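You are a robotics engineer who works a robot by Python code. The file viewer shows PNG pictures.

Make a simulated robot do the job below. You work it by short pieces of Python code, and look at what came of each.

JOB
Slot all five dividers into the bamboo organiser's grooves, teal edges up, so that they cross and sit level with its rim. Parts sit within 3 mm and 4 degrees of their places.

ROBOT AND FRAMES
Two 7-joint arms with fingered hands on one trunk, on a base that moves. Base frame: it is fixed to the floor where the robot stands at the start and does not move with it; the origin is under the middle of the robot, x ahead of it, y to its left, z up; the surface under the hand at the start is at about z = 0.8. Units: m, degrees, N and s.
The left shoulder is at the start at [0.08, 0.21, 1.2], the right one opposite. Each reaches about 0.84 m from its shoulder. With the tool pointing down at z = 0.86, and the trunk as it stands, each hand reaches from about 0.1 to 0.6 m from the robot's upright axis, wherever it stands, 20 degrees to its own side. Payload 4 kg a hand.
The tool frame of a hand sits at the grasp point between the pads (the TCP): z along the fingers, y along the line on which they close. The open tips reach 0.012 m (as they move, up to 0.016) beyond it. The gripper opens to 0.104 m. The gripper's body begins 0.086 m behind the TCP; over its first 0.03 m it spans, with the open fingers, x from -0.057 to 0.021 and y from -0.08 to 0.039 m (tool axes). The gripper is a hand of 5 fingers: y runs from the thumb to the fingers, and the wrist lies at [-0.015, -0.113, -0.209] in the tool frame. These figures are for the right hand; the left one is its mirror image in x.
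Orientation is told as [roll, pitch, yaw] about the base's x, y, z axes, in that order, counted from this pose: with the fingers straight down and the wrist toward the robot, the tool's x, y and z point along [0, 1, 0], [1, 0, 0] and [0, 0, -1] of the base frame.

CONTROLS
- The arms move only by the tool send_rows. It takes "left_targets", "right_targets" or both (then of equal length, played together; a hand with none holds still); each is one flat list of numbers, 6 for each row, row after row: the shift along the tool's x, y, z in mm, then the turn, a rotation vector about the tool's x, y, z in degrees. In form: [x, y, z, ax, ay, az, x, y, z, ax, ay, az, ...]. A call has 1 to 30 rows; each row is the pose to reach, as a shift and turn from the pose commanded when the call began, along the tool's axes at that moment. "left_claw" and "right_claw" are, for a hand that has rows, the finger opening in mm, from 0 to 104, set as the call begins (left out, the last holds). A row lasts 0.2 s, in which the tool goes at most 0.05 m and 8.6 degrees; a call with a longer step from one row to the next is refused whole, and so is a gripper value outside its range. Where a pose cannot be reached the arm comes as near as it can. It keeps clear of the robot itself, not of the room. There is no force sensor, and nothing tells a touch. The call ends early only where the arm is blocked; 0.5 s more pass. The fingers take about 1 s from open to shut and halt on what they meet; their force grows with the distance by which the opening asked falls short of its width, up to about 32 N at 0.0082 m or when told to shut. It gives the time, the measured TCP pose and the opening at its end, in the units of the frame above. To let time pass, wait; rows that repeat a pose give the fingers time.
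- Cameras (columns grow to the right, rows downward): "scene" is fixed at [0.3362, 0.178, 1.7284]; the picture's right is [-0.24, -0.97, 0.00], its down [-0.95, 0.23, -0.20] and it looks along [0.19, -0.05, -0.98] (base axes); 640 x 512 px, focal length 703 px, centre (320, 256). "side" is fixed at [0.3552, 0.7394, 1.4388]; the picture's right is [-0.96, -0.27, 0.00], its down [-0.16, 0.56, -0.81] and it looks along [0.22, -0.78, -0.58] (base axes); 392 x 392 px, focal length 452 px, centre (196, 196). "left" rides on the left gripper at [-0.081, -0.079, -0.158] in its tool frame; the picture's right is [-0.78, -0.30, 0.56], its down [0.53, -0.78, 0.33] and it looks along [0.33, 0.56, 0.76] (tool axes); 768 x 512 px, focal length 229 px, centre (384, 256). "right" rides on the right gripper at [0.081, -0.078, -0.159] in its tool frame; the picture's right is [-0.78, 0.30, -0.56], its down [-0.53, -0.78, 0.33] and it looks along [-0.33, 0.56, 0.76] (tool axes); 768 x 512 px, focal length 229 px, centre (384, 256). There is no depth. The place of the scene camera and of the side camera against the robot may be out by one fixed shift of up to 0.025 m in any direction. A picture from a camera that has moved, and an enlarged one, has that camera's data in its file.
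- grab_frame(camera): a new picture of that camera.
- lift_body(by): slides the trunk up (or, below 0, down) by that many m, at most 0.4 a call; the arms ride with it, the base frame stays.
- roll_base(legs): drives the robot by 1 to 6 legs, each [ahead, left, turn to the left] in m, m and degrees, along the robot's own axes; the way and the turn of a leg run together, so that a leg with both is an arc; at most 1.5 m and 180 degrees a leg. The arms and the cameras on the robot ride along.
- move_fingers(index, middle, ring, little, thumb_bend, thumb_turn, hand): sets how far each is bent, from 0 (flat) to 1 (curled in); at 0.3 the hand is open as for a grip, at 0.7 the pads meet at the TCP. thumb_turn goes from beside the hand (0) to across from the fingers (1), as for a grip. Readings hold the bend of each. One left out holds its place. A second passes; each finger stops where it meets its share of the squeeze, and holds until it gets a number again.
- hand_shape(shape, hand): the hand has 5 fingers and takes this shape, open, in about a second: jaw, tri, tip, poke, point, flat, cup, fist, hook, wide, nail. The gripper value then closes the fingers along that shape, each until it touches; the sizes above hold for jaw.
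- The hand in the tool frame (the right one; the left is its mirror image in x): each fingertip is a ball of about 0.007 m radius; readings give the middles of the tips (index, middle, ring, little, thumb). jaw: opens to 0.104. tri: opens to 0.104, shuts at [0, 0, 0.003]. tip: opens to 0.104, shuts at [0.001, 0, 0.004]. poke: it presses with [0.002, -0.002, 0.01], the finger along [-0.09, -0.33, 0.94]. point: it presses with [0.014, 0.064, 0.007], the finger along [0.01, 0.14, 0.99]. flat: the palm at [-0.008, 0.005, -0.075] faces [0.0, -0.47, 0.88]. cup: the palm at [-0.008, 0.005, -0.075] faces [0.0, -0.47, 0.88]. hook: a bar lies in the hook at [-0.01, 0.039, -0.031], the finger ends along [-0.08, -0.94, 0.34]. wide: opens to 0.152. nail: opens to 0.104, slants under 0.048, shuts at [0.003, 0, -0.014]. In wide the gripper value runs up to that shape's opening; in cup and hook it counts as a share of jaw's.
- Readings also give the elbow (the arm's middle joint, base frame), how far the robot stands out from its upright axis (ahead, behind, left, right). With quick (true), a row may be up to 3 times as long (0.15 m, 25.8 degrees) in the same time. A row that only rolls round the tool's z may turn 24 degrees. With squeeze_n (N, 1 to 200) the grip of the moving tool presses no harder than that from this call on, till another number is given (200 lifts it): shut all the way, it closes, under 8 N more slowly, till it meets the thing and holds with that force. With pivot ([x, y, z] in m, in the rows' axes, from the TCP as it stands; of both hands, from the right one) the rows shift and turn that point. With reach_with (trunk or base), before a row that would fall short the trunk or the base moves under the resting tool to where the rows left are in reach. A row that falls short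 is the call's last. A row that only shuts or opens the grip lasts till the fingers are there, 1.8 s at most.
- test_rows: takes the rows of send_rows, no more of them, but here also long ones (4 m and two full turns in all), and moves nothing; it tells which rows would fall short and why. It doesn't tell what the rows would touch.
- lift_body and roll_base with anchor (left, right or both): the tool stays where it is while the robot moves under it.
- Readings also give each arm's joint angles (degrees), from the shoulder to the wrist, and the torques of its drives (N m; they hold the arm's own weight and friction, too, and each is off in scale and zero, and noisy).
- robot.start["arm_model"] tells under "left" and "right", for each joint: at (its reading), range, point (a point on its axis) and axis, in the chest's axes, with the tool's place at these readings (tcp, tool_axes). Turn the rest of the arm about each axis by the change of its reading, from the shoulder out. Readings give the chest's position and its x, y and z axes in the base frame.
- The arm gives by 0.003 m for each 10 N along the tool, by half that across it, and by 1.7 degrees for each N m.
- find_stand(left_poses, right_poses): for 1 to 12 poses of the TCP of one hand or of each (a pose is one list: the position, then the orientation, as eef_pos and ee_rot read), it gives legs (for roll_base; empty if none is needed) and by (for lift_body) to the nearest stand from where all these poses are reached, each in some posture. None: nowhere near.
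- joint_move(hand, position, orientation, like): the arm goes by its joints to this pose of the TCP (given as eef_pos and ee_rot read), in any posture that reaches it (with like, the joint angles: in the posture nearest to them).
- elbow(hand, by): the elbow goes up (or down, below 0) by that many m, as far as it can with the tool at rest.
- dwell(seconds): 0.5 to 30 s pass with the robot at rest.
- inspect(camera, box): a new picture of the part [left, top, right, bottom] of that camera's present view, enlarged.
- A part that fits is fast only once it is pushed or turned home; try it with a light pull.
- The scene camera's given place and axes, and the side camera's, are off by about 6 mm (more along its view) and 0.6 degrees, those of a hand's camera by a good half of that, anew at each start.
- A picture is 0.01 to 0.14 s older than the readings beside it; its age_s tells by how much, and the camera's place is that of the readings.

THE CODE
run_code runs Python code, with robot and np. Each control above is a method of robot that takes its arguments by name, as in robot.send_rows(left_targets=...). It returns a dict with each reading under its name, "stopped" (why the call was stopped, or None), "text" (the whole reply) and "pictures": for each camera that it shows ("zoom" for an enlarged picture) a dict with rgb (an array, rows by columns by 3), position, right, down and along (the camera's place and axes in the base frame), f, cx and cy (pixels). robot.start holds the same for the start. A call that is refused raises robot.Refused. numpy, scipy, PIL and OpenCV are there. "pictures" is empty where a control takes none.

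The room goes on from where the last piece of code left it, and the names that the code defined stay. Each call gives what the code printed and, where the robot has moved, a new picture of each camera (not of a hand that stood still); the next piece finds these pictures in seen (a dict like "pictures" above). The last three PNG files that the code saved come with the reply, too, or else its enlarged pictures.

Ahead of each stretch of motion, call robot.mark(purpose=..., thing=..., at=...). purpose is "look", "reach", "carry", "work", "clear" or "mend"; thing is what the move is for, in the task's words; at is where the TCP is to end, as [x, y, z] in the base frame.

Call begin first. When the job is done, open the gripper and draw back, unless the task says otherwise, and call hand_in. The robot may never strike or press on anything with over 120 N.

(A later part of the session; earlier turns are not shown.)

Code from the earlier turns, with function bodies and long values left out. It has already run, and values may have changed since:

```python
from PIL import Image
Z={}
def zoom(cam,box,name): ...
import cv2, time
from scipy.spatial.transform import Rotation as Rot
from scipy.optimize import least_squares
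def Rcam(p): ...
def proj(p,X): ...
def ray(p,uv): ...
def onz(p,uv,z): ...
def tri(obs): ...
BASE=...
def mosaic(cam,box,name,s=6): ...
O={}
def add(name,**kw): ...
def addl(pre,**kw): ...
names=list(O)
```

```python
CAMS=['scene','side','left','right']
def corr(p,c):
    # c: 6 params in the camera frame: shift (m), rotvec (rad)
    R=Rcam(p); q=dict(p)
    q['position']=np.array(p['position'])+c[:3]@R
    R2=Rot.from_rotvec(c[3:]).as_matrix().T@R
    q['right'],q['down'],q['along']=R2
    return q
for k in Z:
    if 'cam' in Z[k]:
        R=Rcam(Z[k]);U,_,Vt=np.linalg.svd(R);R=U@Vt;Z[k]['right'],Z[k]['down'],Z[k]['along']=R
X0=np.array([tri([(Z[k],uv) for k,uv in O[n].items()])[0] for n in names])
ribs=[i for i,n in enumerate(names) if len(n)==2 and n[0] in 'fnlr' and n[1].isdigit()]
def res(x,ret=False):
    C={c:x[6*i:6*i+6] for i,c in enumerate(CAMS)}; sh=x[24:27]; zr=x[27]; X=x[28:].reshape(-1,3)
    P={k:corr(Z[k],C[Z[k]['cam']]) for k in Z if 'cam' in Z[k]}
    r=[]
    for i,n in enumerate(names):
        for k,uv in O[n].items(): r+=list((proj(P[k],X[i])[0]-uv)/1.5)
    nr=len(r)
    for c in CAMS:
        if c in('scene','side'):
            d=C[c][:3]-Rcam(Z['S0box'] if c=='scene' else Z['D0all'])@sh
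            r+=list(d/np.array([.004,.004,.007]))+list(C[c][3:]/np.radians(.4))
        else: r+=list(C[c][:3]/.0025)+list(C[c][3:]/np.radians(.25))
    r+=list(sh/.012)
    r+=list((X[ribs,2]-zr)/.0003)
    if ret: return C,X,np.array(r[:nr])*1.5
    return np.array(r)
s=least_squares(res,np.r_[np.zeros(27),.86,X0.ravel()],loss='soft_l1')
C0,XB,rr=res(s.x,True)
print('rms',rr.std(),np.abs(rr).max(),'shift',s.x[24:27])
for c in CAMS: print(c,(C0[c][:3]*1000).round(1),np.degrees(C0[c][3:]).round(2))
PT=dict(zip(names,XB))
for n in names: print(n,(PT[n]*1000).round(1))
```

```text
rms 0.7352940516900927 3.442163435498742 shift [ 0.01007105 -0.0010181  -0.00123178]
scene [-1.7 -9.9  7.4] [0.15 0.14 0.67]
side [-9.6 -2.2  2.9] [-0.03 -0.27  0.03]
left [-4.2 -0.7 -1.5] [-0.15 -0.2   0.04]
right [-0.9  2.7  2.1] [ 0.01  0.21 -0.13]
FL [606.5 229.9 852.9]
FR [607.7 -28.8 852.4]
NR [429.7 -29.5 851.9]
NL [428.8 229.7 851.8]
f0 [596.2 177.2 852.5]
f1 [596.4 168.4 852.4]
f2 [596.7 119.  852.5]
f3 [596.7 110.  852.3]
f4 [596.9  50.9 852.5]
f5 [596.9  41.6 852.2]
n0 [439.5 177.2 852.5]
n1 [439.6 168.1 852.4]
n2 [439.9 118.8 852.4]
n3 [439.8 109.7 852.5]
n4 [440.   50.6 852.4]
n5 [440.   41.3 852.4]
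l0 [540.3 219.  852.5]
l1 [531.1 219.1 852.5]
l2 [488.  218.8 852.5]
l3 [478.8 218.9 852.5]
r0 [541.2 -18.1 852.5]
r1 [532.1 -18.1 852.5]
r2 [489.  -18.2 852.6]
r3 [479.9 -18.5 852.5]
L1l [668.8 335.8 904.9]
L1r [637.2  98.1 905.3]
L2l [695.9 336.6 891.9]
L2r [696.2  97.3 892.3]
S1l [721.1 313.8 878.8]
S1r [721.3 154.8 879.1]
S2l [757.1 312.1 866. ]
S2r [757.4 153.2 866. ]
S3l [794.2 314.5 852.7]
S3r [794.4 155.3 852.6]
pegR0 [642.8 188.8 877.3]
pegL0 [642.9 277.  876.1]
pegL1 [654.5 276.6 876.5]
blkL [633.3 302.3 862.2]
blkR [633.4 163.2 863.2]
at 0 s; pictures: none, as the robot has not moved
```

```python
P={k:corr(Z[k],C0[Z[k]['cam']]) for k in Z if 'cam' in Z[k]}
S={k:corr(dict(v),C0[k]) for k,v in robot.start['pictures'].items()}
def onplane(p,uv,X,n):
    d=ray(p,uv);o=p['position'];return o+d*((X-o)@n)/(d@n)
def divframe(n):
    a,b=PT[n+'l'],PT[n+'r'];u=b-a;u[2]=0;L=np.linalg.norm(u);u/=L;nn=np.cross([0,0,1],u)
    return a,u,nn,L
def loc(n,k,uv,off=-.002):
    a,u,nn,L=divframe(n);X=onplane(P[k],uv,a+nn*off,nn);return np.round([(X-a)@u*1000,(X[2]-a[2])*1000],1)
for n in ['L1','L2','S1','S2','S3']: print(n,divframe(n))
print('L1',[loc('L1','R0rack',uv) for uv in [(153,60),(163,92),(206,242),(226,287),(462,331),(498,365),(482,431),(503,448),(763,598),(794,625),(767,679),(787,694),(986,867),(1003,882),(977,922),(995,938),(1137,1062),(1178,965)]])
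print('L1 s',[loc('L1','S0rack',uv) for uv in [(436,606),(461,603),(763,569),(787,566),(1042,536),(1066,534),(170,671),(1270,543),(1279,530)]])
print('L2 s',[loc('L2','S0rack',uv) for uv in [(413,472),(436,467),(724,395),(748,390),(989,329),(1012,324),(1208,314),(1216,298)]])
print('S1 s',[loc('S1','S0rack',uv) for uv in [(411,384),(432,379),(647,326),(668,321)]])
print('S2 s',[loc('S2','S0rack',uv) for uv in [(397,254),(418,249),(626,198),(648,193),(906,172),(911,157)]])
print('S3 d',[loc('S3','D0all',uv) for uv in [(183,492),(191,481),(266,397),(273,386)]])
# shelf
Xs,e=tri([(P['D0shelf'],(222,489)),(S['left'],(221,65))]);print('shelf corner a',Xs,e)
Xs,e=tri([(P['D0shelf'],(215,445)),(S['left'],(199,46))]);print('shelf corner b',Xs,e)
def edge(p1,uv1,p2,uva,uvb):
    n=np.cross(ray(p2,uva),ray(p2,uvb));return onplane(p1,uv1,p2['position'],n)
print('shelf bottom',edge(P['D0shelf'],(222,489),P['S0rack'],(0,292),(1195,0)))
print('shelf top',edge(P['D0shelf'],(215,445),P['S0rack'],(0,225),(940,0)))
print('table corner',tri([(S['scene'],(160,393)),(S['left'],(447,308))]))
print('table back corner',tri([(P['L0rack'],(18,607)),(P['R0rack'],(620,230))]))
print('box bottom',tri([(P['L0box'],(325,915)),(P['D0all'],(1275,737))]))
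print('dresser top corner',tri([(S['side'],(253,357)),(S['left'],(407,303))]))
print('pegs',[onz(P['S0rack'],uv,z).round(4) for uv,z in [((408,499),.864),((808,401),.864),((820,448),.877),((420,545),.877),((393,420),.851),((787,323),.851),((373,292),.838),((758,197),.838)]])
```

```text
L1 (array([0.66876504, 0.33579731, 0.90486227]), array([-0.13147478, -0.99131952,  0.        ]), array([ 0.99131952, -0.13147478,  0.        ]), np.float64(0.23977463913433786))
L2 (array([0.69586827, 0.33660968, 0.8918944 ]), array([ 0.00137991, -0.99999905,  0.        ]), array([ 0.99999905,  0.00137991, -0.        ]), np.float64(0.23930844864162698))
S1 (array([0.72105246, 0.31380263, 0.87881297]), array([ 0.00153759, -0.99999882,  0.        ]), array([ 0.99999882,  0.00153759, -0.        ]), np.float64(0.159034852385529))
S2 (array([0.75708765, 0.31211088, 0.86595893]), array([ 0.00204375, -0.99999791,  0.        ]), array([ 0.99999791,  0.00204375, -0.        ]), np.float64(0.15894642772685177))
S3 (array([0.79421568, 0.31453743, 0.85269143]), array([ 0.00128609, -0.99999917,  0.        ]), array([ 0.99999917,  0.00128609, -0.        ]), np.float64(0.1592644136601208))
L1 [array([ 0.3, -0. ]), array([ 0.5, -5.4]), array([  0.5, -34. ]), array([  2.5, -41.7]), array([62.5,  0.6]), array([70.1,  0. ]), array([ 63.5, -20.5]), array([ 68.4, -20.2]), array([130.5,   0.4]), array([138. ,   0.5]), array([131.7, -20.6]), array([136.7, -19.9]), array([189.7, -19.9]), array([194.4, -20. ]), array([190. , -39.5]), array([195.2, -39.7]), array([238.2, -40.6]), array([239.5,   0.5])]
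L1 s [array([ 63.2, -20.2]), array([ 68.5, -20.1]), array([131.4, -20.7]), array([136.4, -20.6]), array([189.9, -20.3]), array([194.9, -20.7]), array([  2.5, -41.7]), array([237.8, -41.4]), array([239.7, -33.7])]
L2 s [array([ 63.2, -21.1]), array([ 68.2, -21.4]), array([131.2, -20.6]), array([136.4, -21. ]), array([189.4, -19.9]), array([194.4, -20.2]), array([237.5, -41.2]), array([239.4, -33.3])]
S1 s [array([ 42.8, -21.3]), array([ 47.4, -21.4]), array([ 95.3, -21.1]), array([100. , -21.1])]
S2 s [array([ 43.1, -21.3]), array([ 47.9, -21.4]), array([ 95.2, -21.1]), array([100.1, -21.2]), array([157.3, -42.4]), array([159.1, -35.3])]
S3 d [array([ 58.9, -15.9]), array([ 63.9, -15.7]), array([111.1, -21.2]), array([116.2, -20.5])]
shelf corner a [0.60491474 0.37446008 1.18532127] [7.393537203747735e-07, 7.393537203103136e-07]
shelf corner b [0.60431224 0.37457777 1.203688  ] [0.00016180790592340533, 0.00016180790592349492]
shelf bottom [0.60442732 0.37520093 1.1858382 ]
shelf top [0.60664964 0.37105508 1.20121954]
table corner (array([0.40480967, 0.37435046, 0.80066667]), [0.0004958336519260376, 0.0004958336519260199])
table back corner (array([0.83433705, 0.37668648, 0.8006954 ]), [0.00023733692837695216, 0.0002373369283768293])
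box bottom (array([0.42889333, 0.22900315, 0.80241607]), [0.0005607275127864609, 0.0005607275127863045])
dresser top corner (array([0.39242811, 0.3849615 , 0.93904015]), [0.0011408012058781866, 0.0011408012058781634])
pegs [array([0.691 , 0.2765, 0.864 ]), array([0.6912, 0.1885, 0.864 ]), array([0.6751, 0.1883, 0.877 ]), array([0.6753, 0.2747, 0.877 ]), array([0.7148, 0.2773, 0.851 ]), array([0.7151, 0.189 , 0.851 ]), array([0.7508, 0.2768, 0.838 ]), array([0.7513, 0.1886, 0.838 ])]
at 0 s; pictures: none, as the robot has not moved
```

```python
mosaic('side',[210,0,392,145],'D0rh',s=5)
mosaic('side',[215,150,392,320],'D0lh',s=5)
mosaic('scene',[460,120,640,340],'S0rh',s=4)
```

```text
at 0 s; pictures: D0rh.png, D0lh.png, S0rh.png
```

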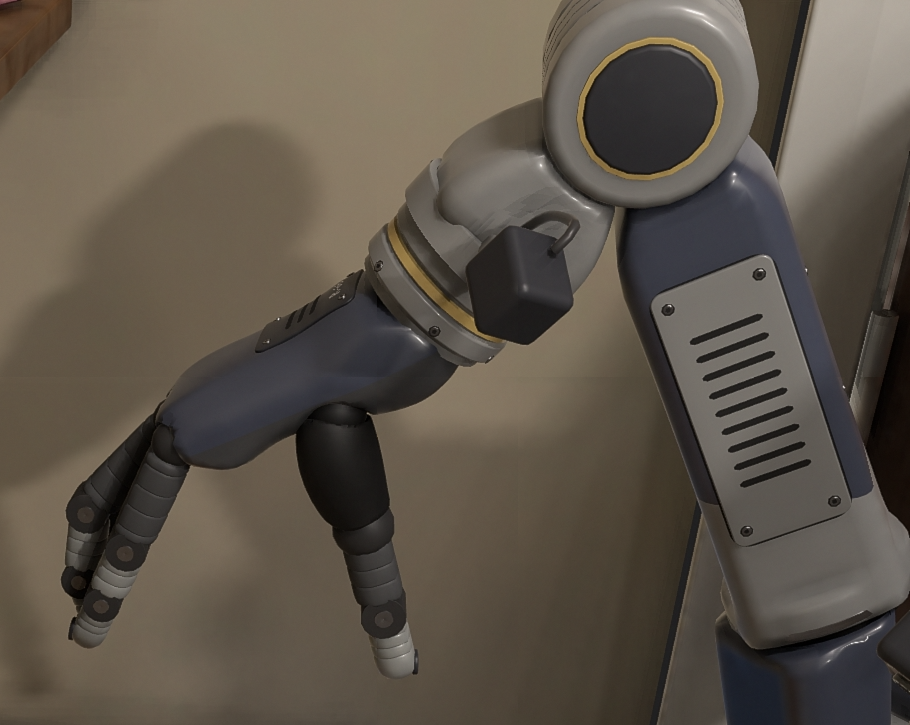

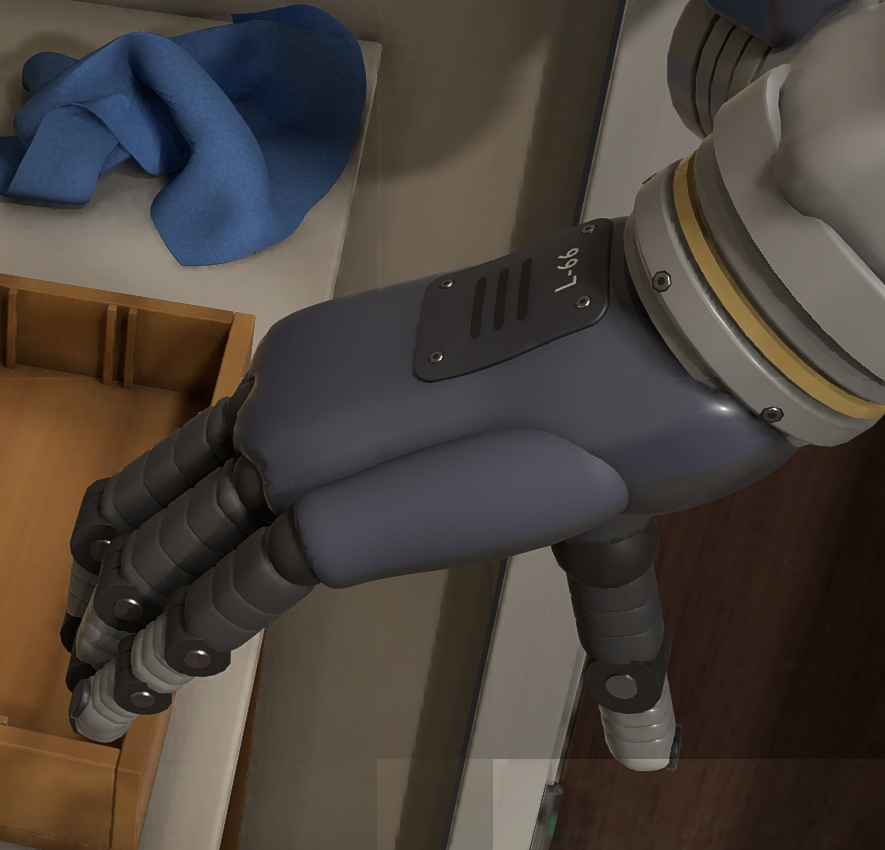

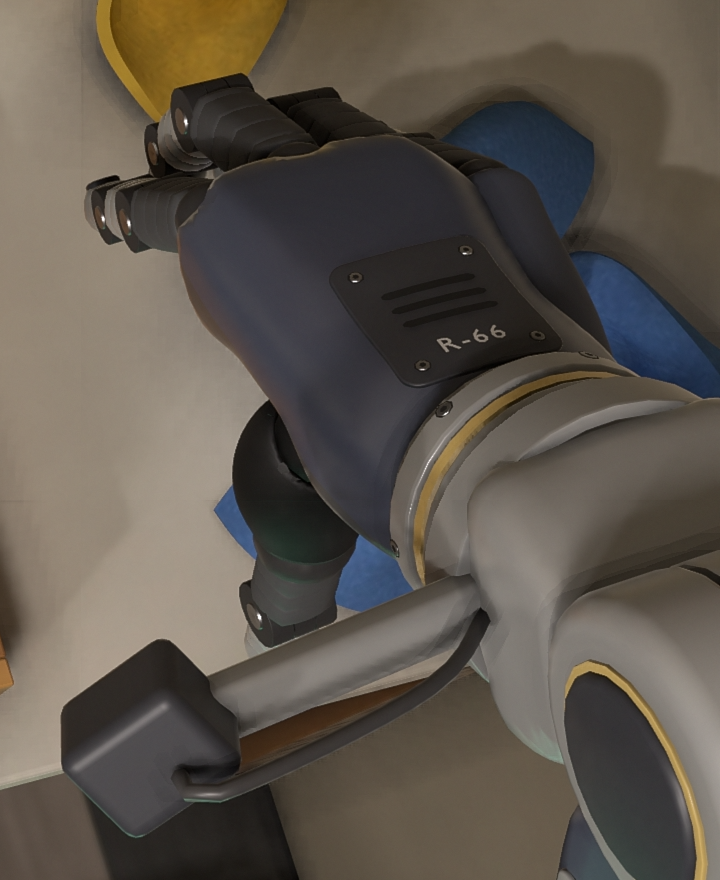

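```python
st=robot.start
print('thumb pts',[ (onplane(P2,uv,np.array([0,y,0]),np.array([0,1.,0]))-np.array(st['right_eef_pos'])).round(4) for P2,uv,y in [(corr(Z['D0rh'],C0['side']),uv,-0.0522+dy) for uv,dy in [((335,420),.005),((362,530),.005),((383,618),.005),((396,657),0),((90,628),.005),((100,606),.012),((124,553),.014),((167,442),.012)]]])
AM=st['arm_model']
def FK(h,q,chest=np.array([0,0,1.2]),yaw=0,full=False):
    m=AM[h];R=np.eye(3);t=np.zeros(3);pts=[];axs=[]
    for i in range(7):
        a=np.array(m['axis'][i]);a=a/np.linalg.norm(a);p=np.array(m['point'][i])
        pts.append(R@p+t);axs.append(R@a)
        Ri=Rot.from_rotvec(a*np.radians(q[i]-m['at'][i])).as_matrix()
        t=t+R@(p-Ri@p);R=R@Ri
    Rz=Rot.from_euler('z',yaw,degrees=True).as_matrix()
    pos=Rz@(R@np.array(m['tcp'])+t)+chest;Rt=Rz@R@np.array(m['tool_axes']).T
    if full: return pos,Rt,np.array(pts)@Rz.T+chest,np.array(axs)@Rz.T
    return pos,Rt
R0=np.array([[0,1,0],[1,0,0],[0,0,-1.]]).T
def RT(rpy): return Rot.from_euler('xyz',rpy,degrees=True).as_matrix()@R0
def RPY(R): return Rot.from_matrix(R@R0.T).as_euler('xyz',degrees=True)
def IK(h,pos,R,q0,chest,yaw=0,w=0.0,iters=80):
    lo,hi=np.array(AM[h]['range']).T;q=np.clip(np.array(q0,float),lo+1,hi-1)
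    for it in range(iters):
        p,Rt,pts,axs=FK(h,q,chest,yaw,True)
        e=np.r_[pos-p,0.2*Rot.from_matrix(R@Rt.T).as_rotvec()]
        if np.linalg.norm(e)<2e-4 and (w==0 or it>25): break
        J=np.r_[np.cross(axs,p-pts).T,0.2*axs.T]
        Ji=J.T@np.linalg.inv(J@J.T+1e-4*np.eye(6))
        dq=Ji@e
        if w:
            u=(q-(lo+hi)/2)/((hi-lo)/2);dq+=(np.eye(7)-Ji@J)@(-w*u**5)
        dq=np.degrees(dq);dq*=min(1,15/np.abs(dq).max())
        q=np.clip(q+dq,lo,hi)
    return q,np.linalg.norm(e)
for h in ['left','right']:
    print(FK(h,st[h+'_joint angles'],np.array(st['chest position']),full=True))
    print(FK(h,np.zeros(7),np.array(st['chest position']),full=True)[2:])
```

```text
thumb pts [array([-0.0295,  0.005 ,  0.0955]), array([-0.0435,  0.005 ,  0.0547]), array([-0.055 ,  0.005 ,  0.0205]), array([-0.0614, -0.    ,  0.0026]), array([0.0567, 0.005 , 0.0015]), array([0.0517, 0.012 , 0.0149]), array([0.043, 0.014, 0.039]), array([0.0296, 0.012 , 0.0836])]
(array([0.35884721, 0.3509107 , 1.04536564]), array([[-0.00139198,  1.00000019,  0.00235057],
       [ 0.99999975,  0.00139397,  0.00106291],
       [ 0.00105991,  0.00235189, -1.00000187]]), array([[0.0797    , 0.2101    , 1.271     ],
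       [0.07980006, 0.21009997, 1.201     ],
       [0.09584249, 0.27445956, 1.14014202],
       [0.11910636, 0.41664918, 0.98601949],
       [0.15174843, 0.38932062, 1.07442607],
       [0.24492176, 0.3655763 , 1.25430872],
       [0.28719664, 0.3657008 , 1.19848973]]), array([[-0.00199999, -0.0013    ,  0.99999716],
       [ 0.97071375, -0.24023374,  0.00160129],
       [-0.17785721, -0.71423578,  0.67692988],
       [ 0.68795017, -0.58210779, -0.4334456 ],
       [-0.45683713,  0.11663092, -0.88187134],
       [-0.10123088, -0.99174297, -0.07872864],
       [-0.60374485, -0.00164989,  0.79717592]]))
(array([[0.0797    , 0.2101    , 1.271     ],
       [0.07974204, 0.2102079 , 1.20100002],
       [0.08002123, 0.21031362, 1.11098269],
       [0.06036462, 0.21055998, 0.90091982],
       [0.0805497 , 0.21064475, 0.80489568],
       [0.08095359, 0.21097954, 0.60092864],
       [0.08108466, 0.21108723, 0.53090785]]), array([[-1.99999431e-03, -1.29999630e-03,  9.99997155e-01],
       [-3.46138910e-06, -9.99999118e-01, -1.32783709e-03],
       [-1.92855302e-03, -1.34688845e-03,  9.99997233e-01],
       [-1.99486031e-05, -9.99999083e-01, -1.35388910e-03],
       [-1.91814304e-03, -1.42415283e-03,  9.99997146e-01],
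       [-1.10102672e-04, -9.99998989e-01, -1.41770687e-03],
       [-1.88706731e-03, -1.41080646e-03,  9.99997224e-01]]))
(array([ 0.46347512, -0.05314735,  1.03658706]), array([[-0.00186381,  0.99999949,  0.00232087],
       [ 0.9999988 ,  0.00186545,  0.00122394],
       [ 0.00121989,  0.00232299, -1.00000176]]), array([[ 0.0797    , -0.2099    ,  1.2705    ],
       [ 0.07980006, -0.20990003,  1.2005    ],
       [ 0.12783742, -0.16959556,  1.13585619],
       [ 0.22599099, -0.08060684,  0.97166245],
       [ 0.255401  , -0.08363695,  1.06516159],
       [ 0.34960181, -0.06856891,  1.24554721],
       [ 0.39177498, -0.06841568,  1.18972706]]), array([[ 1.99999431e-03,  1.29999630e-03, -9.99997155e-01],
       [ 6.42753220e-01, -7.66073238e-01,  3.01661573e-04],
       [ 5.33513597e-01,  4.47357293e-01, -7.17798505e-01],
       [ 4.79767735e-01, -8.58996017e-01, -1.78742170e-01],
       [ 4.61711569e-01,  7.39248112e-02,  8.83944313e-01],
       [ 6.71033265e-02, -9.96579324e-01,  4.82368690e-02],
       [ 6.03720719e-01,  2.06225764e-03, -7.97193226e-01]]))
(array([[ 0.0797    , -0.2099    ,  1.2705    ],
       [ 0.0797509 , -0.20985306,  1.20049996],
       [ 0.07991932, -0.20971756,  1.11043991],
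       [ 0.06034756, -0.20944567,  0.90036951],
       [ 0.08051482, -0.20932451,  0.80440344],
       [ 0.08090765, -0.20908256,  0.60034561],
       [ 0.08095754, -0.20898224,  0.53038507]]), array([[ 1.99999431e-03,  1.29999630e-03, -9.99997155e-01],
       [-4.32055145e-05, -9.99999170e-01, -1.28803499e-03],
       [ 1.84846948e-03,  1.29535325e-03, -9.99997453e-01],
       [-5.83144724e-05, -9.99999178e-01, -1.28080237e-03],
       [ 1.83428433e-03,  1.26562237e-03, -9.99997517e-01],
       [-1.87981548e-05, -9.99999262e-01, -1.21480879e-03],
       [ 1.83667578e-03,  1.21241223e-03, -9.99997578e-01]]))
at 0 s; pictures: none, as the robot has not moved
```

```python
def boxdist(p,lo,hi):
    p=np.atleast_2d(p);return np.linalg.norm(np.maximum(np.maximum(np.array(lo)-p,p-np.array(hi)),0),axis=1)
OBST={'shelf':([.604,-.6,1.185],[.86,.375,1.205]),'dresser':([.385,.385,0],[.86,1.2,.94]),'wall':([.84,-1,0],[1,1.5,2]),'table':([.405,-.4,.76],[.84,.375,.80]),'radio':([.52,.42,.94],[.8,.7,1.12])}
def armspheres(h,q,chest,yaw=0):
    p,R,pts,axs=FK(h,q,chest,yaw,True)
    s=[];sh,el,wr=pts[1],pts[3],pts[5]
    for t in np.linspace(0,1,7): s.append(np.r_[sh+(el-sh)*t,.05])
    for t in np.linspace(0,1,9): s.append(np.r_[el+(wr-el)*t,.05-.008*t])
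    for t in np.linspace(0,1,4): s.append(np.r_[wr+(pts[6]-wr)*t*1.3,.04])
    sg=1 if h=='right' else -1
    s.append(np.r_[p+R@np.array([.081*sg,-.078,-.165]),.028])
    for x in(-.04,0): s.append(np.r_[p+R@np.array([x*sg,.02,-.09]),.02]); s.append(np.r_[p+R@np.array([x*sg,-.02,-.115]),.025])
    return np.array(s)
def clear(h,q,chest,yaw=0):
    s=armspheres(h,q,chest,yaw);d={k:(boxdist(s[:,:3],*v)-s[:,3]).min() for k,v in OBST.items()}
    k=min(d,key=d.get);return d[k],k
# analytic scan over swivel through many seeds
def margin(h,q):
    lo,hi=np.array(AM[h]['range']).T;return np.minimum(q-lo,hi-q).min()
def family(h,pos,R,chest,q0,yaw=0,step=6,n=40):
    q,e=IK(h,pos,R,q0,chest,yaw,w=.1)
    if e>1e-3: return []
    out=[q];lo,hi=np.array(AM[h]['range']).T
    for sgn in(1,-1):
        qq=q.copy();prev=None
        for i in range(n):
            p,Rt,pts,axs=FK(h,qq,chest,yaw,True);J=np.r_[np.cross(axs,p-pts).T,0.2*axs.T]
            v=np.linalg.svd(J)[2][-1]
            if prev is None: v=v*sgn
            elif v@prev<0: v=-v
            prev=v;qn=qq+v*step
            if (qn<lo).any() or (qn>hi).any(): break
            qq,e=IK(h,pos,R,qn,chest,yaw,iters=6)
            if e>1e-3: break
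            out.append(qq)
    return out
poses={'gS1':([.721,.24,.872],0),'gL1':([.653,.217,.897],-7.5),'gS3':([.794,.234,.845],0),'gL2':([.696,.217,.884],0),
 'pS1':([.515,.1727,.845],90),'pS2':([.515,.114,.845],90),'pS3':([.515,.046,.845],-90),'pL1':([.484,.10,.845],180),'pL2':([.536,.09,.845],180)}
def best(h,name,chest):
    pos,yw=poses[name];res=[]
    q0=np.array(st[h+'_joint angles'])
    seeds=[q0]
    if abs(yw)>45:
        seeds=[]
        for y in ([yw] if yw!=180 else [180,-180]):
            q=q0.copy()
            for a in np.linspace(0,y,5): q,e=IK(h,np.array(pos),RT([0,0,a]),q,chest,w=.1,iters=30)
            seeds.append(q)
    for s_ in seeds:
        for q in family(h,np.array(pos),RT([0,0,yw]),chest,s_,step=10,n=12):
            c,k=clear(h,q,chest);res.append((min(margin(h,q),c*1000/1.5),margin(h,q),c,k,q))
    return max(res,key=lambda r:r[0]) if res else None
t0=time.time()
for ch in [(.1,.0,1.2),(.1,.0,1.33),(.1,.1,1.2),(.1,.1,1.33)]:
    for h in['left','right']:
        print(ch,h)
        for n in poses:
            b=best(h,n,np.array(ch))
            print('   ',n,None if b is None else (round(b[1]),round(b[2]*1000),b[3],b[4].round().astype(int).tolist()))
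print(time.time()-t0)
```

```text
(0.1, 0.0, 1.2) left
    gS1 (41, 62, 'shelf', [22, 39, -26, 76, 14, -74, 4])
    gL1 (49, 58, 'shelf', [55, 61, -83, 94, 43, -66, 31])
    gS3 (13, 6, 'wall', [23, 91, -134, 51, 97, -25, 37])
    gL2 (51, 52, 'shelf', [47, 73, -94, 84, 47, -57, 47])
    pS1 (4, 115, 'table', [103, -56, -90, 93, -92, -82, 76])
    pS2 (32, 115, 'table', [-75, 83, 113, 86, -124, -64, 94])
    pS3 (50, 83, 'dresser', [43, 65, -97, 93, 90, -56, -46])
    pL1 (27, 54, 'shelf', [17, 86, -116, 72, 124, -88, -133])
    pL2 (21, 37, 'shelf', [11, 84, -115, 56, 124, -94, -140])
(0.1, 0.0, 1.2) right
    gS1 None
    gL1 (29, 60, 'shelf', [-65, 81, 95, 31, -119, -55, 54])
    gS3 None
    gL2 (14, 52, 'shelf', [-47, 71, 9, 16, -37, -62, 52])
    pS1 (61, 108, 'shelf', [-1, 63, -83, 70, 77, -53, -26])
    pS2 (60, 108, 'shelf', [12, 61, -87, 79, 78, -54, -28])
    pS3 (30, 115, 'table', [-76, 81, 109, 55, -128, -85, 118])
    pL1 (25, 55, 'shelf', [-20, 83, -118, 39, 138, -90, -129])
    pL2 (15, 48, 'shelf', [-26, 80, -123, 18, 143, -100, -140])
(0.1, 0.0, 1.33) left
    gS1 (58, 62, 'shelf', [35, 39, -57, 60, 23, -49, 16])
    gL1 (51, 58, 'shelf', [56, 45, -89, 81, 31, -50, 26])
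    gS3 (15, 6, 'wall', [16, 70, -132, 26, 104, -18, 22])
    gL2 (47, 52, 'shelf', [44, 59, -100, 70, 34, -43, 49])
    pS1 (3, 115, 'table', [104, -40, -89, 76, -78, -77, 93])
    pS2 (4, 115, 'table', [103, -44, -91, 69, -84, -80, 101])
    pS3 (55, 108, 'shelf', [43, 41, -92, 75, 76, -57, -64])
    pL1 (30, 47, 'shelf', [12, 67, -117, 54, 113, -83, -142])
    pL2 (22, 38, 'shelf', [3, 62, -100, 34, 102, -93, -150])
(0.1, 0.0, 1.33) right
    gS1 None
    gL1 None
    gS3 None
    gL2 None
    pS1 (50, 97, 'shelf', [-7, 57, -96, 52, 92, -34, -42])
    pS2 (60, 108, 'shelf', [7, 46, -85, 62, 75, -45, -45])
    pS3 (31, 115, 'table', [-68, 63, 104, 33, -118, -82, 130])
    pL1 (2, 75, 'shelf', [-37, 61, -23, 4, 45, -94, -146])
    pL2 None
(0.1, 0.1, 1.2) left
    gS1 (42, 62, 'shelf', [-27, 40, 32, 76, -17, -73, -6])
    gL1 (30, 58, 'shelf', [-28, 31, 24, 94, -9, -85, -7])
    gS3 (10, 6, 'wall', [11, 92, -137, 50, 90, -28, 55])
    gL2 (35, 52, 'shelf', [-10, 34, -1, 82, -6, -80, 10])
    pS1 (30, 115, 'table', [-77, 83, 113, 80, -126, -68, 100])
    pS2 (30, 115, 'table', [-77, 84, 113, 70, -130, -75, 110])
    pS3 (56, 47, 'dresser', [24, 57, -86, 86, 77, -59, -34])
    pL1 (29, 48, 'shelf', [0, 85, -116, 61, 130, -86, -129])
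    pL2 (22, 32, 'shelf', [-8, 85, -121, 42, 136, -93, -138])
(0.1, 0.1, 1.2) right
    gS1 (34, 57, 'shelf', [-56, 80, 99, 36, -108, -43, 29])
    gL1 (43, 60, 'shelf', [-64, 56, 45, 61, -56, -72, 33])
    gS3 None
    gL2 (42, 52, 'shelf', [-13, 69, -73, 51, 30, -73, 67])
    pS1 (56, 108, 'shelf', [20, 57, -85, 84, 76, -59, -32])
    pS2 (49, 108, 'shelf', [31, 52, -83, 90, 75, -66, -40])
    pS3 (31, 115, 'table', [-76, 86, 116, 77, -133, -69, 106])
    pL1 (29, 46, 'shelf', [-1, 86, -117, 60, 132, -86, -129])
    pL2 (21, 37, 'shelf', [-3, 83, -115, 45, 129, -94, -137])
(0.1, 0.1, 1.33) left
    gS1 (58, 62, 'shelf', [0, 30, -12, 60, -2, -54, 13])
    gL1 (59, 58, 'shelf', [39, 43, -85, 80, 20, -56, 41])
    gS3 (23, 6, 'wall', [5, 53, -54, 25, 26, -36, 27])
    gL2 (58, 52, 'shelf', [24, 37, -61, 68, 11, -57, 37])
    pS1 (4, 115, 'table', [103, -47, -92, 63, -87, -82, 107])
    pS2 (1, 115, 'table', [106, -55, -88, 51, -98, -82, 117])
    pS3 None
    pL1 (30, 49, 'shelf', [-6, 65, -109, 40, 115, -85, -138])
    pL2 None
(0.1, 0.1, 1.33) right
    gS1 None
    gL1 (44, 60, 'shelf', [-18, 58, -78, 46, 20, -68, 83])
    gS3 None
    gL2 (31, 51, 'shelf', [-56, 67, 101, 33, -109, -32, 35])
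    pS1 (63, 108, 'shelf', [16, 40, -80, 67, 69, -52, -51])
    pS2 (56, 108, 'shelf', [29, 34, -78, 72, 65, -59, -59])
    pS3 (34, 115, 'table', [-73, 64, 112, 59, -116, -69, 114])
    pL1 (32, 46, 'shelf', [-7, 66, -113, 40, 120, -83, -139])
    pL2 (15, 30, 'shelf', [-16, 65, -114, 17, 126, -91, -151])
22.26853036880493
at 0 s; pictures: none, as the robot has not moved
```

```python
print('table RF',tri([(S['right'],(430,422)),(S['side'],(293,157))]))
print('table RB',onz(S['side'],(143,137),.8))
print('wall/table back', onz(P['L0rack'],(700,10),.8), onz(P['D0all'],(500,15),.8))
print('radio knob/corner',tri([(S['left'],(302,186)),(S['side'],(12,323))]))
print('radio bottom corner on dresser',onz(S['left'],(318,200),.939),onz(S['left'],(245,255),.939),onz(S['left'],(333,140),.939))
print('base corner',tri([(S['scene'],(461,412)),(S['right'],(222,414))]),tri([(S['scene'],(365,434)),(S['left'],(611,343))]))
print('white door',tri([(S['scene'],(521,372)),(S['right'],(279,412))]))
poses['gS3']=([.794,.234,.845],0)
def scan(h,name,chest,yaw=0,pitch=0):
    pos,yw=poses[name];q=np.array(st[h+'_joint angles'])
    if h=='right' and yw==-180: yw=180
    if h=='left' and yw==180: yw=-180
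    for a in np.linspace(0,yw,5): q,e=IK(h,np.array(pos),RT([0,pitch,a]),q,chest,yaw,w=.1,iters=30)
    fam=family(h,np.array(pos),RT([0,pitch,yw]),chest,q,yaw,step=10,n=25)
    if not fam: return None
    out=[]
    for q in fam:
        el=FK(h,q,chest,yaw,True)[2][3]
        out.append((margin(h,q),clear(h,q,chest,yaw)[0],el,q))
    return out
for ch,yw in [((.11,.14,1.25),0),((.11,.14,1.35),0),((.11,.14,1.42),0),((.1,.08,1.3),15),((.1,.1,1.35),20)]:
    print(ch,yw)
    for n in ['gS1','gL1','gS3','pS1','pL1','pS3']:
        o=scan('right',n,np.array(ch),yw,pitch=-12 if n=='gS3' else 0)
        if not o: print('  ',n,None);continue
        b=max(o,key=lambda r:r[0]);lo=min([r for r in o if r[0]>3] or o,key=lambda r:r[2][1])
        print('  ',n,'best',round(b[0]),round(b[1]*1000),b[2].round(2),b[3].round().astype(int).tolist(),'| outermost elbow',lo[2].round(2),round(lo[0]))
```

```text
table RF (array([ 0.4047096 , -0.35099378,  0.8101701 ]), [0.003961327434201402, 0.003961327434201379])
table RB [ 0.842199   -0.36686371  0.8       ]
wall/table back [0.84090281 0.02867389 0.8       ] [ 0.83766266 -0.07018766  0.8       ]
radio knob/corner (array([0.66761175, 0.4661735 , 1.00908267]), [0.0005504801641390194, 0.0005504801641389795])
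radio bottom corner on dresser [0.70901203 0.49389573 0.939     ] [0.74978419 0.7827032  0.939     ] [0.85877161 0.40909331 0.939     ]
base corner (array([ 0.25484257, -0.08522142,  0.27147501]), [0.008085733996017481, 0.008085733996017506]) (array([0.25302017, 0.10317385, 0.14537281]), [0.005269432027999576, 0.005269432027999654])
white door (array([ 0.28696376, -0.29256879,  0.05467005]), [0.0009677457155399318, 0.0009677457155399921])
(0.11, 0.14, 1.25) 0
   gS1 best 42 54 [0.33 0.19 1.18] [-58, 75, 103, 44, -101, -35, 20] | outermost elbow [ 0.47 -0.03  1.15] 42
   gL1 best 43 60 [0.27 0.12 1.03] [-64, 45, 45, 68, -49, -69, 31] | outermost elbow [ 0.47 -0.07  1.15] 38
   gS3 best 20 25 [0.38 0.07 1.07] [-35, 57, 11, 22, -46, -40, 52] | outermost elbow [0.45 0.01 1.12] 20
   pS1 best 55 108 [ 0.37 -0.2   1.05] [29, 47, -87, 85, 71, -60, -42] | outermost elbow [ 0.42 -0.21  1.11] 45
   pL1 best 31 44 [ 0.48 -0.12  1.19] [7, 78, -115, 63, 121, -84, -130] | outermost elbow [ 0.45 -0.14  1.12] 17
   pS3 best 29 115 [0.23 0.22 1.18] [-78, 75, 114, 80, -119, -65, 100] | outermost elbow [0.22 0.07 0.99] 5
(0.11, 0.14, 1.35) 0
   gS1 best 21 56 [0.36 0.07 1.15] [-38, 51, 14, 23, -39, -45, 48] | outermost elbow [0.43 0.01 1.2 ] 21
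   gL1 best 52 60 [0.28 0.06 1.1 ] [-52, 36, 24, 54, -40, -61, 47] | outermost elbow [ 0.43 -0.06  1.17] 47
   gS3 None
   pS1 best 60 108 [ 0.33 -0.16  1.1 ] [25, 34, -80, 69, 66, -55, -58] | outermost elbow [ 0.39 -0.19  1.16] 43
   pL1 best 32 46 [ 0.46 -0.09  1.22] [1, 62, -111, 45, 111, -83, -139] | outermost elbow [ 0.43 -0.1   1.17] 24
   pS3 best 33 115 [0.24 0.19 1.21] [-74, 60, 114, 64, -112, -64, 109] | outermost elbow [ 0.4  -0.11  1.14] 10
(0.11, 0.14, 1.42) 0
   gS1 None
   gL1 best 37 60 [0.29 0.16 1.26] [-63, 57, 103, 39, -109, -27, 49] | outermost elbow [ 0.41 -0.03  1.22] 37
   gS3 None
   pS1 best 52 106 [ 0.36 -0.15  1.18] [19, 38, -91, 54, 84, -40, -69] | outermost elbow [ 0.39 -0.15  1.21] 44
   pL1 best 21 45 [ 0.43 -0.05  1.25] [-10, 54, -108, 23, 113, -81, -151] | outermost elbow [ 0.41 -0.05  1.22] 21
   pS3 best 39 115 [0.26 0.15 1.23] [-68, 50, 108, 47, -108, -64, 119] | outermost elbow [ 0.39 -0.08  1.19] 16
(0.1, 0.08, 1.3) 15
   gS1 best 40 51 [0.34 0.16 1.2 ] [-48, 69, 101, 42, -104, -33, 32] | outermost elbow [ 0.48 -0.04  1.15] 40
   gL1 best 49 60 [0.27 0.08 1.07] [-58, 42, 50, 65, -54, -65, 41] | outermost elbow [ 0.48 -0.08  1.14] 36
   gS3 best 13 25 [0.41 0.05 1.11] [-25, 55, 12, 15, -59, -37, 67] | outermost elbow [0.46 0.01 1.14] 13
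   pS1 best 57 108 [ 0.37 -0.2   1.05] [41, 34, -85, 84, 57, -58, -42] | outermost elbow [ 0.45 -0.22  1.13] 41
   pL1 best 33 24 [ 0.51 -0.13  1.2 ] [17, 69, -114, 62, 115, -79, -126] | outermost elbow [ 0.47 -0.15  1.13] 22
   pS3 best 35 115 [0.22 0.17 1.17] [-72, 64, 111, 75, -107, -71, 107] | outermost elbow [0.24 0.   1.02] 4
(0.1, 0.1, 1.35) 20
   gS1 best 43 50 [0.34 0.18 1.21] [-45, 61, 99, 45, -92, -29, 28] | outermost elbow [ 0.49 -0.03  1.18] 43
   gL1 best 53 60 [0.27 0.08 1.09] [-54, 33, 51, 67, -49, -60, 43] | outermost elbow [ 0.47 -0.07  1.15] 39
   gS3 best 15 25 [0.41 0.06 1.14] [-19, 48, 15, 17, -65, -33, 72] | outermost elbow [0.47 0.02 1.17] 15
   pS1 best 51 108 [ 0.3  -0.14  1.06] [56, 17, -78, 81, 48, -63, -59] | outermost elbow [ 0.42 -0.21  1.15] 37
   pL1 None
   pS3 best 35 115 [0.22 0.16 1.16] [-72, 50, 107, 74, -91, -73, 107] | outermost elbow [ 0.43 -0.13  1.12] 5
at 0 s; pictures: none, as the robot has not moved
```

```python
def pose(r,h): return np.array(r[h+'_eef_pos'],float),RT(r[h+'_ee_rot'])
def tips(r,h):
    p,R=pose(r,h);return p+np.array(r[h+'_fingertips'])@R.T
def circ(img,p,X,rad,col=(0,255,0)):
    for x in np.atleast_2d(X):
        d=x-p['position'];D=np.linalg.norm(d);d/=D;a=np.cross(d,[.3,.5,.1]);a/=np.linalg.norm(a);b=np.cross(d,a)
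        t=np.linspace(0,2*np.pi,40)[:,None];uv=proj(p,x+rad*(np.cos(t)*a+np.sin(t)*b))-.5
        cv2.polylines(img,[np.round(uv*16).astype(np.int32)],True,col,1,cv2.LINE_AA,4)
def crop(img,c,half,scale=1):
    x,y=int(round(c[0])),int(round(c[1]));pad=cv2.copyMakeBorder(img,half,half,half,half,cv2.BORDER_CONSTANT)
    x=min(max(x,0),img.shape[1]);y=min(max(y,0),img.shape[0])
    o=pad[y:y+2*half,x:x+2*half];return cv2.resize(o,None,fx=scale,fy=scale,interpolation=cv2.INTER_CUBIC)
def gam(img,g=.65): return (255*(img/255.)**g).astype(np.uint8)
def look(cam,X,half=50,s=6,C=None):
    # zoomed picture round a 3D point
    C=C or C0
    g=robot.grab_frame(camera=cam)['pictures'][cam];u=proj(corr(g,C[cam]),X)[0]
    W,H=BASE[cam][:2];tw,th=W/s,H/s
    x0=min(max(u[0]-tw/2,0),W-tw);y0=min(max(u[1]-th/2,0),H-th)
    p=robot.inspect(camera=cam,box=[x0,y0,x0+tw,y0+th])['pictures']['zoom'];p['cam']=cam
    return p
tiles=[];TP={}
for cam,h,idx in [('side','right',4),('side','right',0),('side','left',4),('side','left',3),('scene','right',0),('scene','left',0),('scene','left',4),('scene','right',4),('right','right',4),('right','right',0),('left','left',4),('left','left',0)]:
    X=tips(st,h);p=look(cam,X[idx]);TP[cam,h,idx]=p;q=corr(p,C0[cam]);img=gam(p['rgb']);circ(img,q,X,.007)
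    tiles.append(crop(img,proj(q,X[idx])[0],120,1.5))
Image.fromarray(np.vstack([np.hstack(tiles[i:i+4]) for i in(0,4,8)])).save('t.png')
```

```text
at 0 s; pictures: t.png
```

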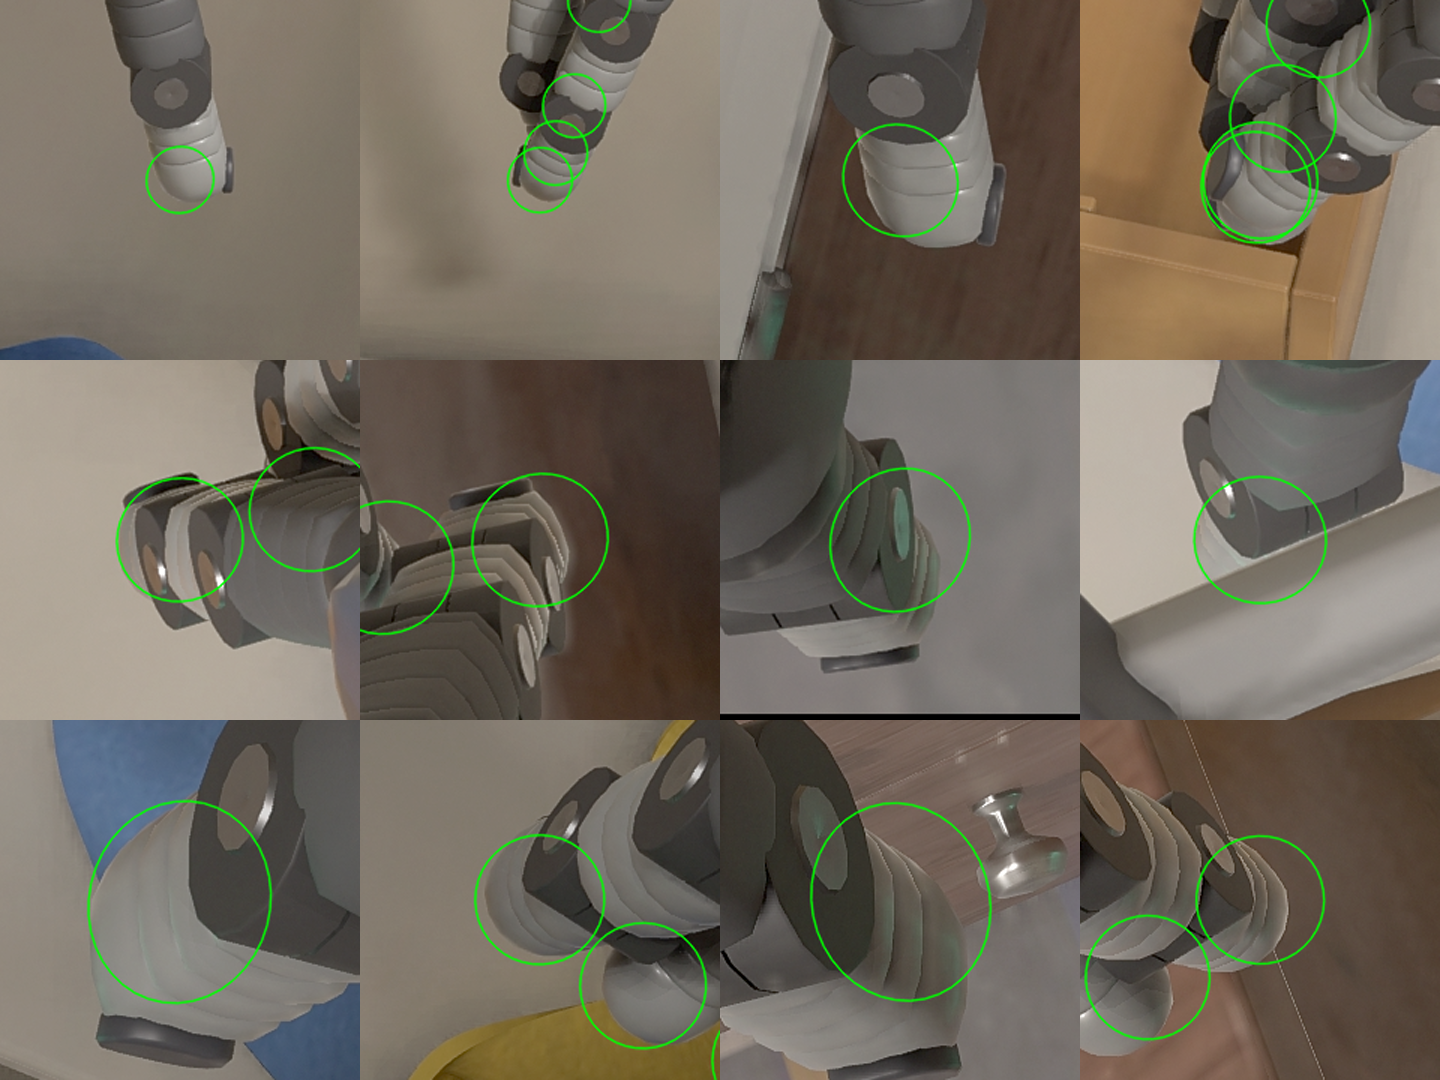

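```python
TO={('side','right',4):(187,169),('side','right',0):(187,170),('side','left',4):(204,190),('side','left',3):(190,190),('scene','right',0):(183,182),('scene','left',0):(143,193),('scene','left',4):(140,212),('right','right',0):(185,180),('left','left',0):(148,190),('right','right',4):(188,195),('left','left',4):(150,205)}
TOB=[]
for k,uv in TO.items():
    cam,h,idx=k;X=tips(st,h)[idx];p=TP[k];c=np.round(proj(corr(p,C0[cam]),X)[0])
    TOB.append((cam,p,X,c+(np.array(uv)-180)/1.5))
def res2(x):
    r=list(res(x));C={c:x[6*i:6*i+6] for i,c in enumerate(CAMS)}
    for cam,p,X,uv in TOB:
        q=corr(p,C[cam]);D=np.linalg.norm(X-q['position']);r+=list((proj(q,X)[0]-uv)*D/p['f']/.001)
    return np.array(r)
s2=least_squares(res2,s.x,loss='soft_l1')
C1,XB,rr=res(s2.x,True)
print('rms',rr.std(),np.abs(rr).max(),'shift',s2.x[24:27],'tips',res2(s2.x)[-22:].round(1))
for c in CAMS: print(c,(C1[c][:3]*1000).round(1),np.degrees(C1[c][3:]).round(2))
PT=dict(zip(names,XB))
for n in names: print(n,(PT[n]*1000).round(1))
```

```text
rms 0.7429370243990702 3.564755561777247 shift [ 0.01161962 -0.0048972  -0.00545158] tips [ 0.3  0.6 -0.7  0.3 -0.5 -0.2 -0.3 -0.3 -0.1 -0.2  0.5  0.3  0.7 -0.5
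  0.4 -0.6  0.3  0.3 -0.4  0.4 -0.5  1. ]
scene [  1.5 -11.2  14.3] [0.1  0.01 0.62]
side [-10.1  -1.6  10.3] [-0.04 -0.25 -0.02]
left [-0.9 -2.3  1.2] [-0.18 -0.24  0.  ]
right [-1.6  3.2  5.8] [ 0.05  0.18 -0.16]
FL [606.4 228.  851.8]
FR [607.7 -29.  851.3]
NR [430.9 -29.9 850.8]
NL [429.8 227.6 850.8]
f0 [596.3 175.7 851.4]
f1 [596.4 166.9 851.3]
f2 [596.7 117.8 851.4]
f3 [596.8 108.9 851.2]
f4 [596.9  50.1 851.4]
f5 [597.   41.  851.1]
n0 [440.4 175.5 851.3]
n1 [440.6 166.4 851.3]
n2 [440.9 117.5 851.3]
n3 [440.8 108.4 851.3]
n4 [441.1  49.7 851.3]
n5 [441.1  40.5 851.3]
l0 [540.6 217.1 851.4]
l1 [531.5 217.2 851.3]
l2 [488.7 216.9 851.4]
l3 [479.5 217.  851.4]
r0 [541.7 -18.4 851.4]
r1 [532.6 -18.4 851.4]
r2 [489.9 -18.6 851.4]
r3 [480.8 -18.9 851.4]
L1l [668.2 333.3 903.5]
L1r [637.1  97.1 903.8]
L2l [695.1 334.2 890.6]
L2r [695.6  96.3 890.9]
S1l [720.2 311.5 877.6]
S1r [720.5 153.5 877.8]
S2l [755.9 309.9 864.8]
S2r [756.4 151.9 864.8]
S3l [792.8 312.3 851.7]
S3r [793.1 154.1 851.5]
pegR0 [642.5 187.2 876. ]
pegL0 [642.5 274.9 874.8]
pegL1 [654.1 274.5 875.2]
blkL [633. 300. 861.]
blkR [633.2 161.8 862. ]
at 0 s; pictures: none, as the robot has not moved
```

```python
from scipy.interpolate import PchipInterpolator
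CMD={'left':(np.array(st['left_eef_pos'],float),RT(st['left_ee_rot'])),'right':(np.array(st['right_eef_pos'],float),RT(st['right_ee_rot']))}
LAST=dict(st);LOG=[]
def unwrap(r,ref):
    r=np.array(r,float);r[2]+=360*np.round((ref-r[2])/360);return r
YAW={'left':0,'right':0}
def path(h,wps,v=.035,w=7.,endslow=1.0):
    p0,Rr=CMD[h];W=np.array([np.r_[p0,unwrap(RPY(Rr),YAW[h])]]+[np.r_[a,b] for a,b in wps],float)
    d=np.maximum(np.linalg.norm(np.diff(W[:,:3],axis=0),axis=1)/v,np.linalg.norm(np.diff(W[:,3:],axis=0),axis=1)/w)
    s_=np.r_[0,np.cumsum(np.maximum(d,1e-3)**.7)]
    f=PchipInterpolator(s_,W) if len(W)>2 else (lambda t:W[0]+np.outer(t/s_[-1],W[1]-W[0]))
    D=f(np.linspace(0,s_[-1],600))
    c=np.r_[0,np.cumsum(np.maximum(np.linalg.norm(np.diff(D[:,:3],axis=0),axis=1)/v,np.linalg.norm(np.diff(D[:,3:],axis=0),axis=1)/w)+1e-9)]
    L=c[-1];n=max(1,int(np.ceil(L+(1.2+.8*endslow)*min(1,L/1.5))))
    k=np.arange(n)+.5;sp=np.minimum(1,np.minimum(k/1.8,(n-k)/(1.8+1.2*endslow)))
    while n>1 and L/sp.sum()>1.08:
        n+=1;k=np.arange(n)+.5;sp=np.minimum(1,np.minimum(k/1.8,(n-k)/(1.8+1.2*endslow)))
    t=np.cumsum(sp)/sp.sum()*L
    Q=np.array([np.interp(t,c,D[:,i]) for i in range(6)]).T
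    return [(q[:3],RT(q[3:])) for q in Q],Q
def rows(h,ps):
    p0,Rr=CMD[h];o=[]
    for p,R in ps: o+=list(Rr.T@(p-p0)*1000)+list(np.degrees(Rot.from_matrix(Rr.T@R).as_rotvec()))
    return [round(float(x),3) for x in o]
def chest(r=None):
    r=r or LAST;return np.array(r['chest position'],float),r['robot x, y, heading'][2]
def simclear(h,ps):
    q=np.array(LAST[h+'_joint angles'],float);ch,yw=chest();o=[]
    for p,R in ps:
        q,e=IK(h,p,R,q,ch,yw,w=.03,iters=30);c,k=clear(h,q,ch,yw);o.append((round(c*1000),k,round(margin(h,q)),round(e*1000,1)))
    return o,q
def report(r,hs=('left','right')):
    print('t',r['time_s'],'stopped',r['stopped'],'chest',r['chest position'],r['robot x, y, heading'])
    for h in hs:
        p,R=pose(r,h);print(h,r[h+'_eef_pos'],r[h+'_ee_rot'],'err mm',((p-CMD[h][0])*1000).round(1),'deg',np.degrees(Rot.from_matrix(R@CMD[h][1].T).as_rotvec()).round(2),'gap',r[h+'_finger_gap'],'q',r[h+'_joint angles'],'elbow',r[h+'_elbow'],'tq',r[h+'_joint torques'],'clear',clear(h,r[h+'_joint angles'],*chest(r)))
def send(h,ps,claw=None,**kw):
    global LAST
    a={h+'_targets':rows(h,ps)}
    if claw is not None: a[h+'_claw']=claw
    r=robot.send_rows(**a,**kw);LAST=r;CMD[h]=(np.array(ps[-1][0]),ps[-1][1]);YAW[h]=unwrap(RPY(ps[-1][1]),kw.get('_',YAW[h]))[2]
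    LOG.append((h,CMD[h],{k:v for k,v in r.items() if k!='pictures'}))
    report(r,[h])
    if r['stopped']: print(r['text'])
    return r
def go(h,wps,claw=None,v=.035,w=7.,endslow=1.,**kw):
    ps,Q=path(h,wps,v,w,endslow);r=send(h,ps,claw,**kw);YAW[h]=Q[-1,5];return r
def trial(h,wps,v=.035,w=7.):
    ps,Q=path(h,wps,v,w);print(len(ps),'rows');o,q=simclear(h,ps);print(o,q.round())
    if len(ps)<=30: print(robot.test_rows(**{h+'_targets':rows(h,ps)})['text'][:900])
    return ps,Q
wps=[([.60,.24,.965],[0,-12,0]),([.685,.2205,.932],[0,-4,0]),([.6953,.2205,.918],[0,0,0])]
ps,Q=trial('left',wps);print(Q.round(3))
```

```text
14 rows
[(116, 'radio', 6, np.float64(0.0)), (101, 'radio', 13, np.float64(0.0)), (87, 'radio', 20, np.float64(0.0)), (79, 'radio', 25, np.float64(0.0)), (78, 'radio', 28, np.float64(0.0)), (85, 'radio', 32, np.float64(0.0)), (96, 'radio', 38, np.float64(0.0)), (101, 'shelf', 41, np.float64(0.0)), (95, 'shelf', 45, np.float64(0.0)), (79, 'shelf', 48, np.float64(0.0)), (56, 'shelf', 50, np.float64(0.0)), (30, 'shelf', 51, np.float64(0.0)), (21, 'shelf', 51, np.float64(0.0)), (20, 'shelf', 51, np.float64(0.0))] [ 27.  66. -61.  57.  41. -64.  22.]
every row is in reach
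left fingertips at the last pose, as now bent (base frame): [[0.751, 0.214, 0.916], [0.752, 0.231, 0.915], [0.753, 0.248, 0.919], [0.75, 0.263, 0.938], [0.634, 0.22, 0.917]]
[[ 3.7000e-01  3.4700e-01  1.0400e+00 -9.5000e-02 -7.8200e-01  0.0000e+00]
 [ 3.9300e-01  3.3400e-01  1.0330e+00 -8.1000e-02 -3.2170e+00  0.0000e+00]
 [ 4.2200e-01  3.1800e-01  1.0240e+00 -6.5000e-02 -5.7260e+00  0.0000e+00]
 [ 4.5000e-01  3.0300e-01  1.0160e+00 -4.9000e-02 -7.7880e+00  0.0000e+00]
 [ 4.7900e-01  2.8900e-01  1.0060e+00 -3.4000e-02 -9.4120e+00  0.0000e+00]
 [ 5.0800e-01  2.7500e-01  9.9700e-01 -2.1000e-02 -1.0613e+01  0.0000e+00]
 [ 5.3700e-01  2.6200e-01  9.8700e-01 -1.1000e-02 -1.1416e+01  0.0000e+00]
 [ 5.6700e-01  2.5100e-01  9.7700e-01 -3.0000e-03 -1.1857e+01  0.0000e+00]
 [ 5.9700e-01  2.4100e-01  9.6600e-01 -0.0000e+00 -1.1999e+01  0.0000e+00]
 [ 6.2800e-01  2.3200e-01  9.5600e-01  0.0000e+00 -1.1017e+01  0.0000e+00]
 [ 6.5900e-01  2.2500e-01  9.4500e-01  0.0000e+00 -8.1700e+00  0.0000e+00]
 [ 6.8300e-01  2.2100e-01  9.3300e-01  0.0000e+00 -4.3630e+00  0.0000e+00]
 [ 6.9300e-01  2.2000e-01  9.2200e-01  0.0000e+00 -1.1160e+00  0.0000e+00]
 [ 6.9500e-01  2.2000e-01  9.1800e-01  0.0000e+00  0.0000e+00  0.0000e+00]]
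at 0 s; pictures: scene, side
```

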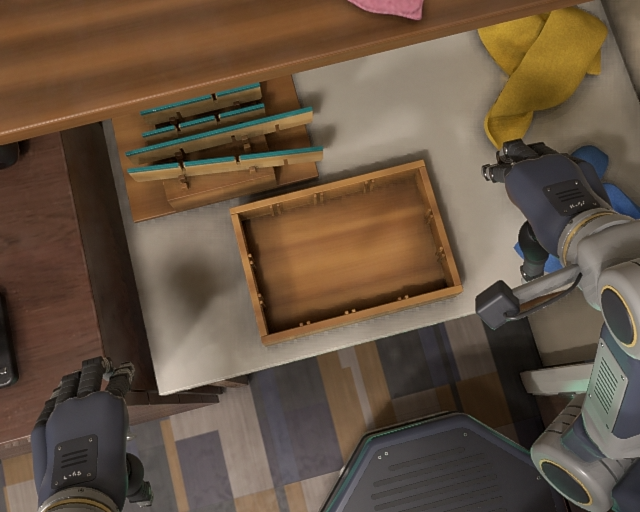

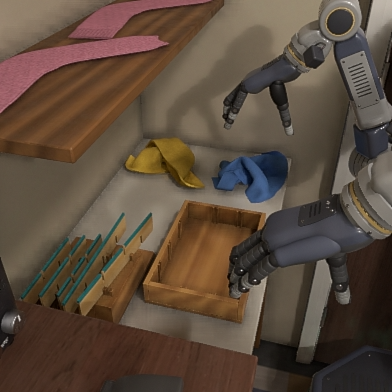

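```python
np.set_printoptions(suppress=True,linewidth=200)
robot.mark(purpose='reach',thing='long divider with three bottom notches (it blocks the first short divider)',at=[.6953,.2205,.886])
wps=[([.60,.24,.963],[0,-12,0]),([.685,.2205,.928],[0,-4,0]),([.6953,.2205,.911],[0,0,0])]
r=go('left',wps,claw=18)
print(r['left_fingertips'],r['left_bend'])
X=tips(r,'left');out=[]
for cam in ['left','side','scene']:
    p=look(cam,CMD['left'][0]+[0,0,-.005],C=C1,s=5);q=corr(p,C1[cam]);img=gam(p['rgb']);circ(img,q,X,.007)
    Image.fromarray(cv2.resize(img,None,fx=1.6,fy=1.6,interpolation=cv2.INTER_CUBIC)).save('h_'+cam+'.png')
```

```text
t 3.9 stopped None chest [0.0037, 0.0016, 1.1997] [0.0016, -0.0013, 0.3]
left [0.6935, 0.2193, 0.9117] [0.2, 0.0, 0.1] err mm [-1.8 -1.2  0.7] deg [0.2 0.  0.1] gap 0.0168 q [25.6, 61.1, -51.4, 58.9, 32.8, -67.3, 18.9] elbow [0.3056, 0.3366, 1.0452] tq [-0.4, 14.75, 3.05, 2.69, -0.17, 0.66, 0.14] clear (np.float64(0.024291022993228627), 'shelf')
[[-0.0061, 0.0162, 0.0039], [0.0106, 0.0163, 0.0037], [0.0274, 0.0159, -0.0003], [0.0438, 0.0191, -0.0116], [0.0, -0.0175, 0.0034]] [0.63, 0.63, 0.63, 0.63, 0.63, 1.0]
at 4 s; pictures: scene, left, side, h_left.png, h_side.png, h_scene.png
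```

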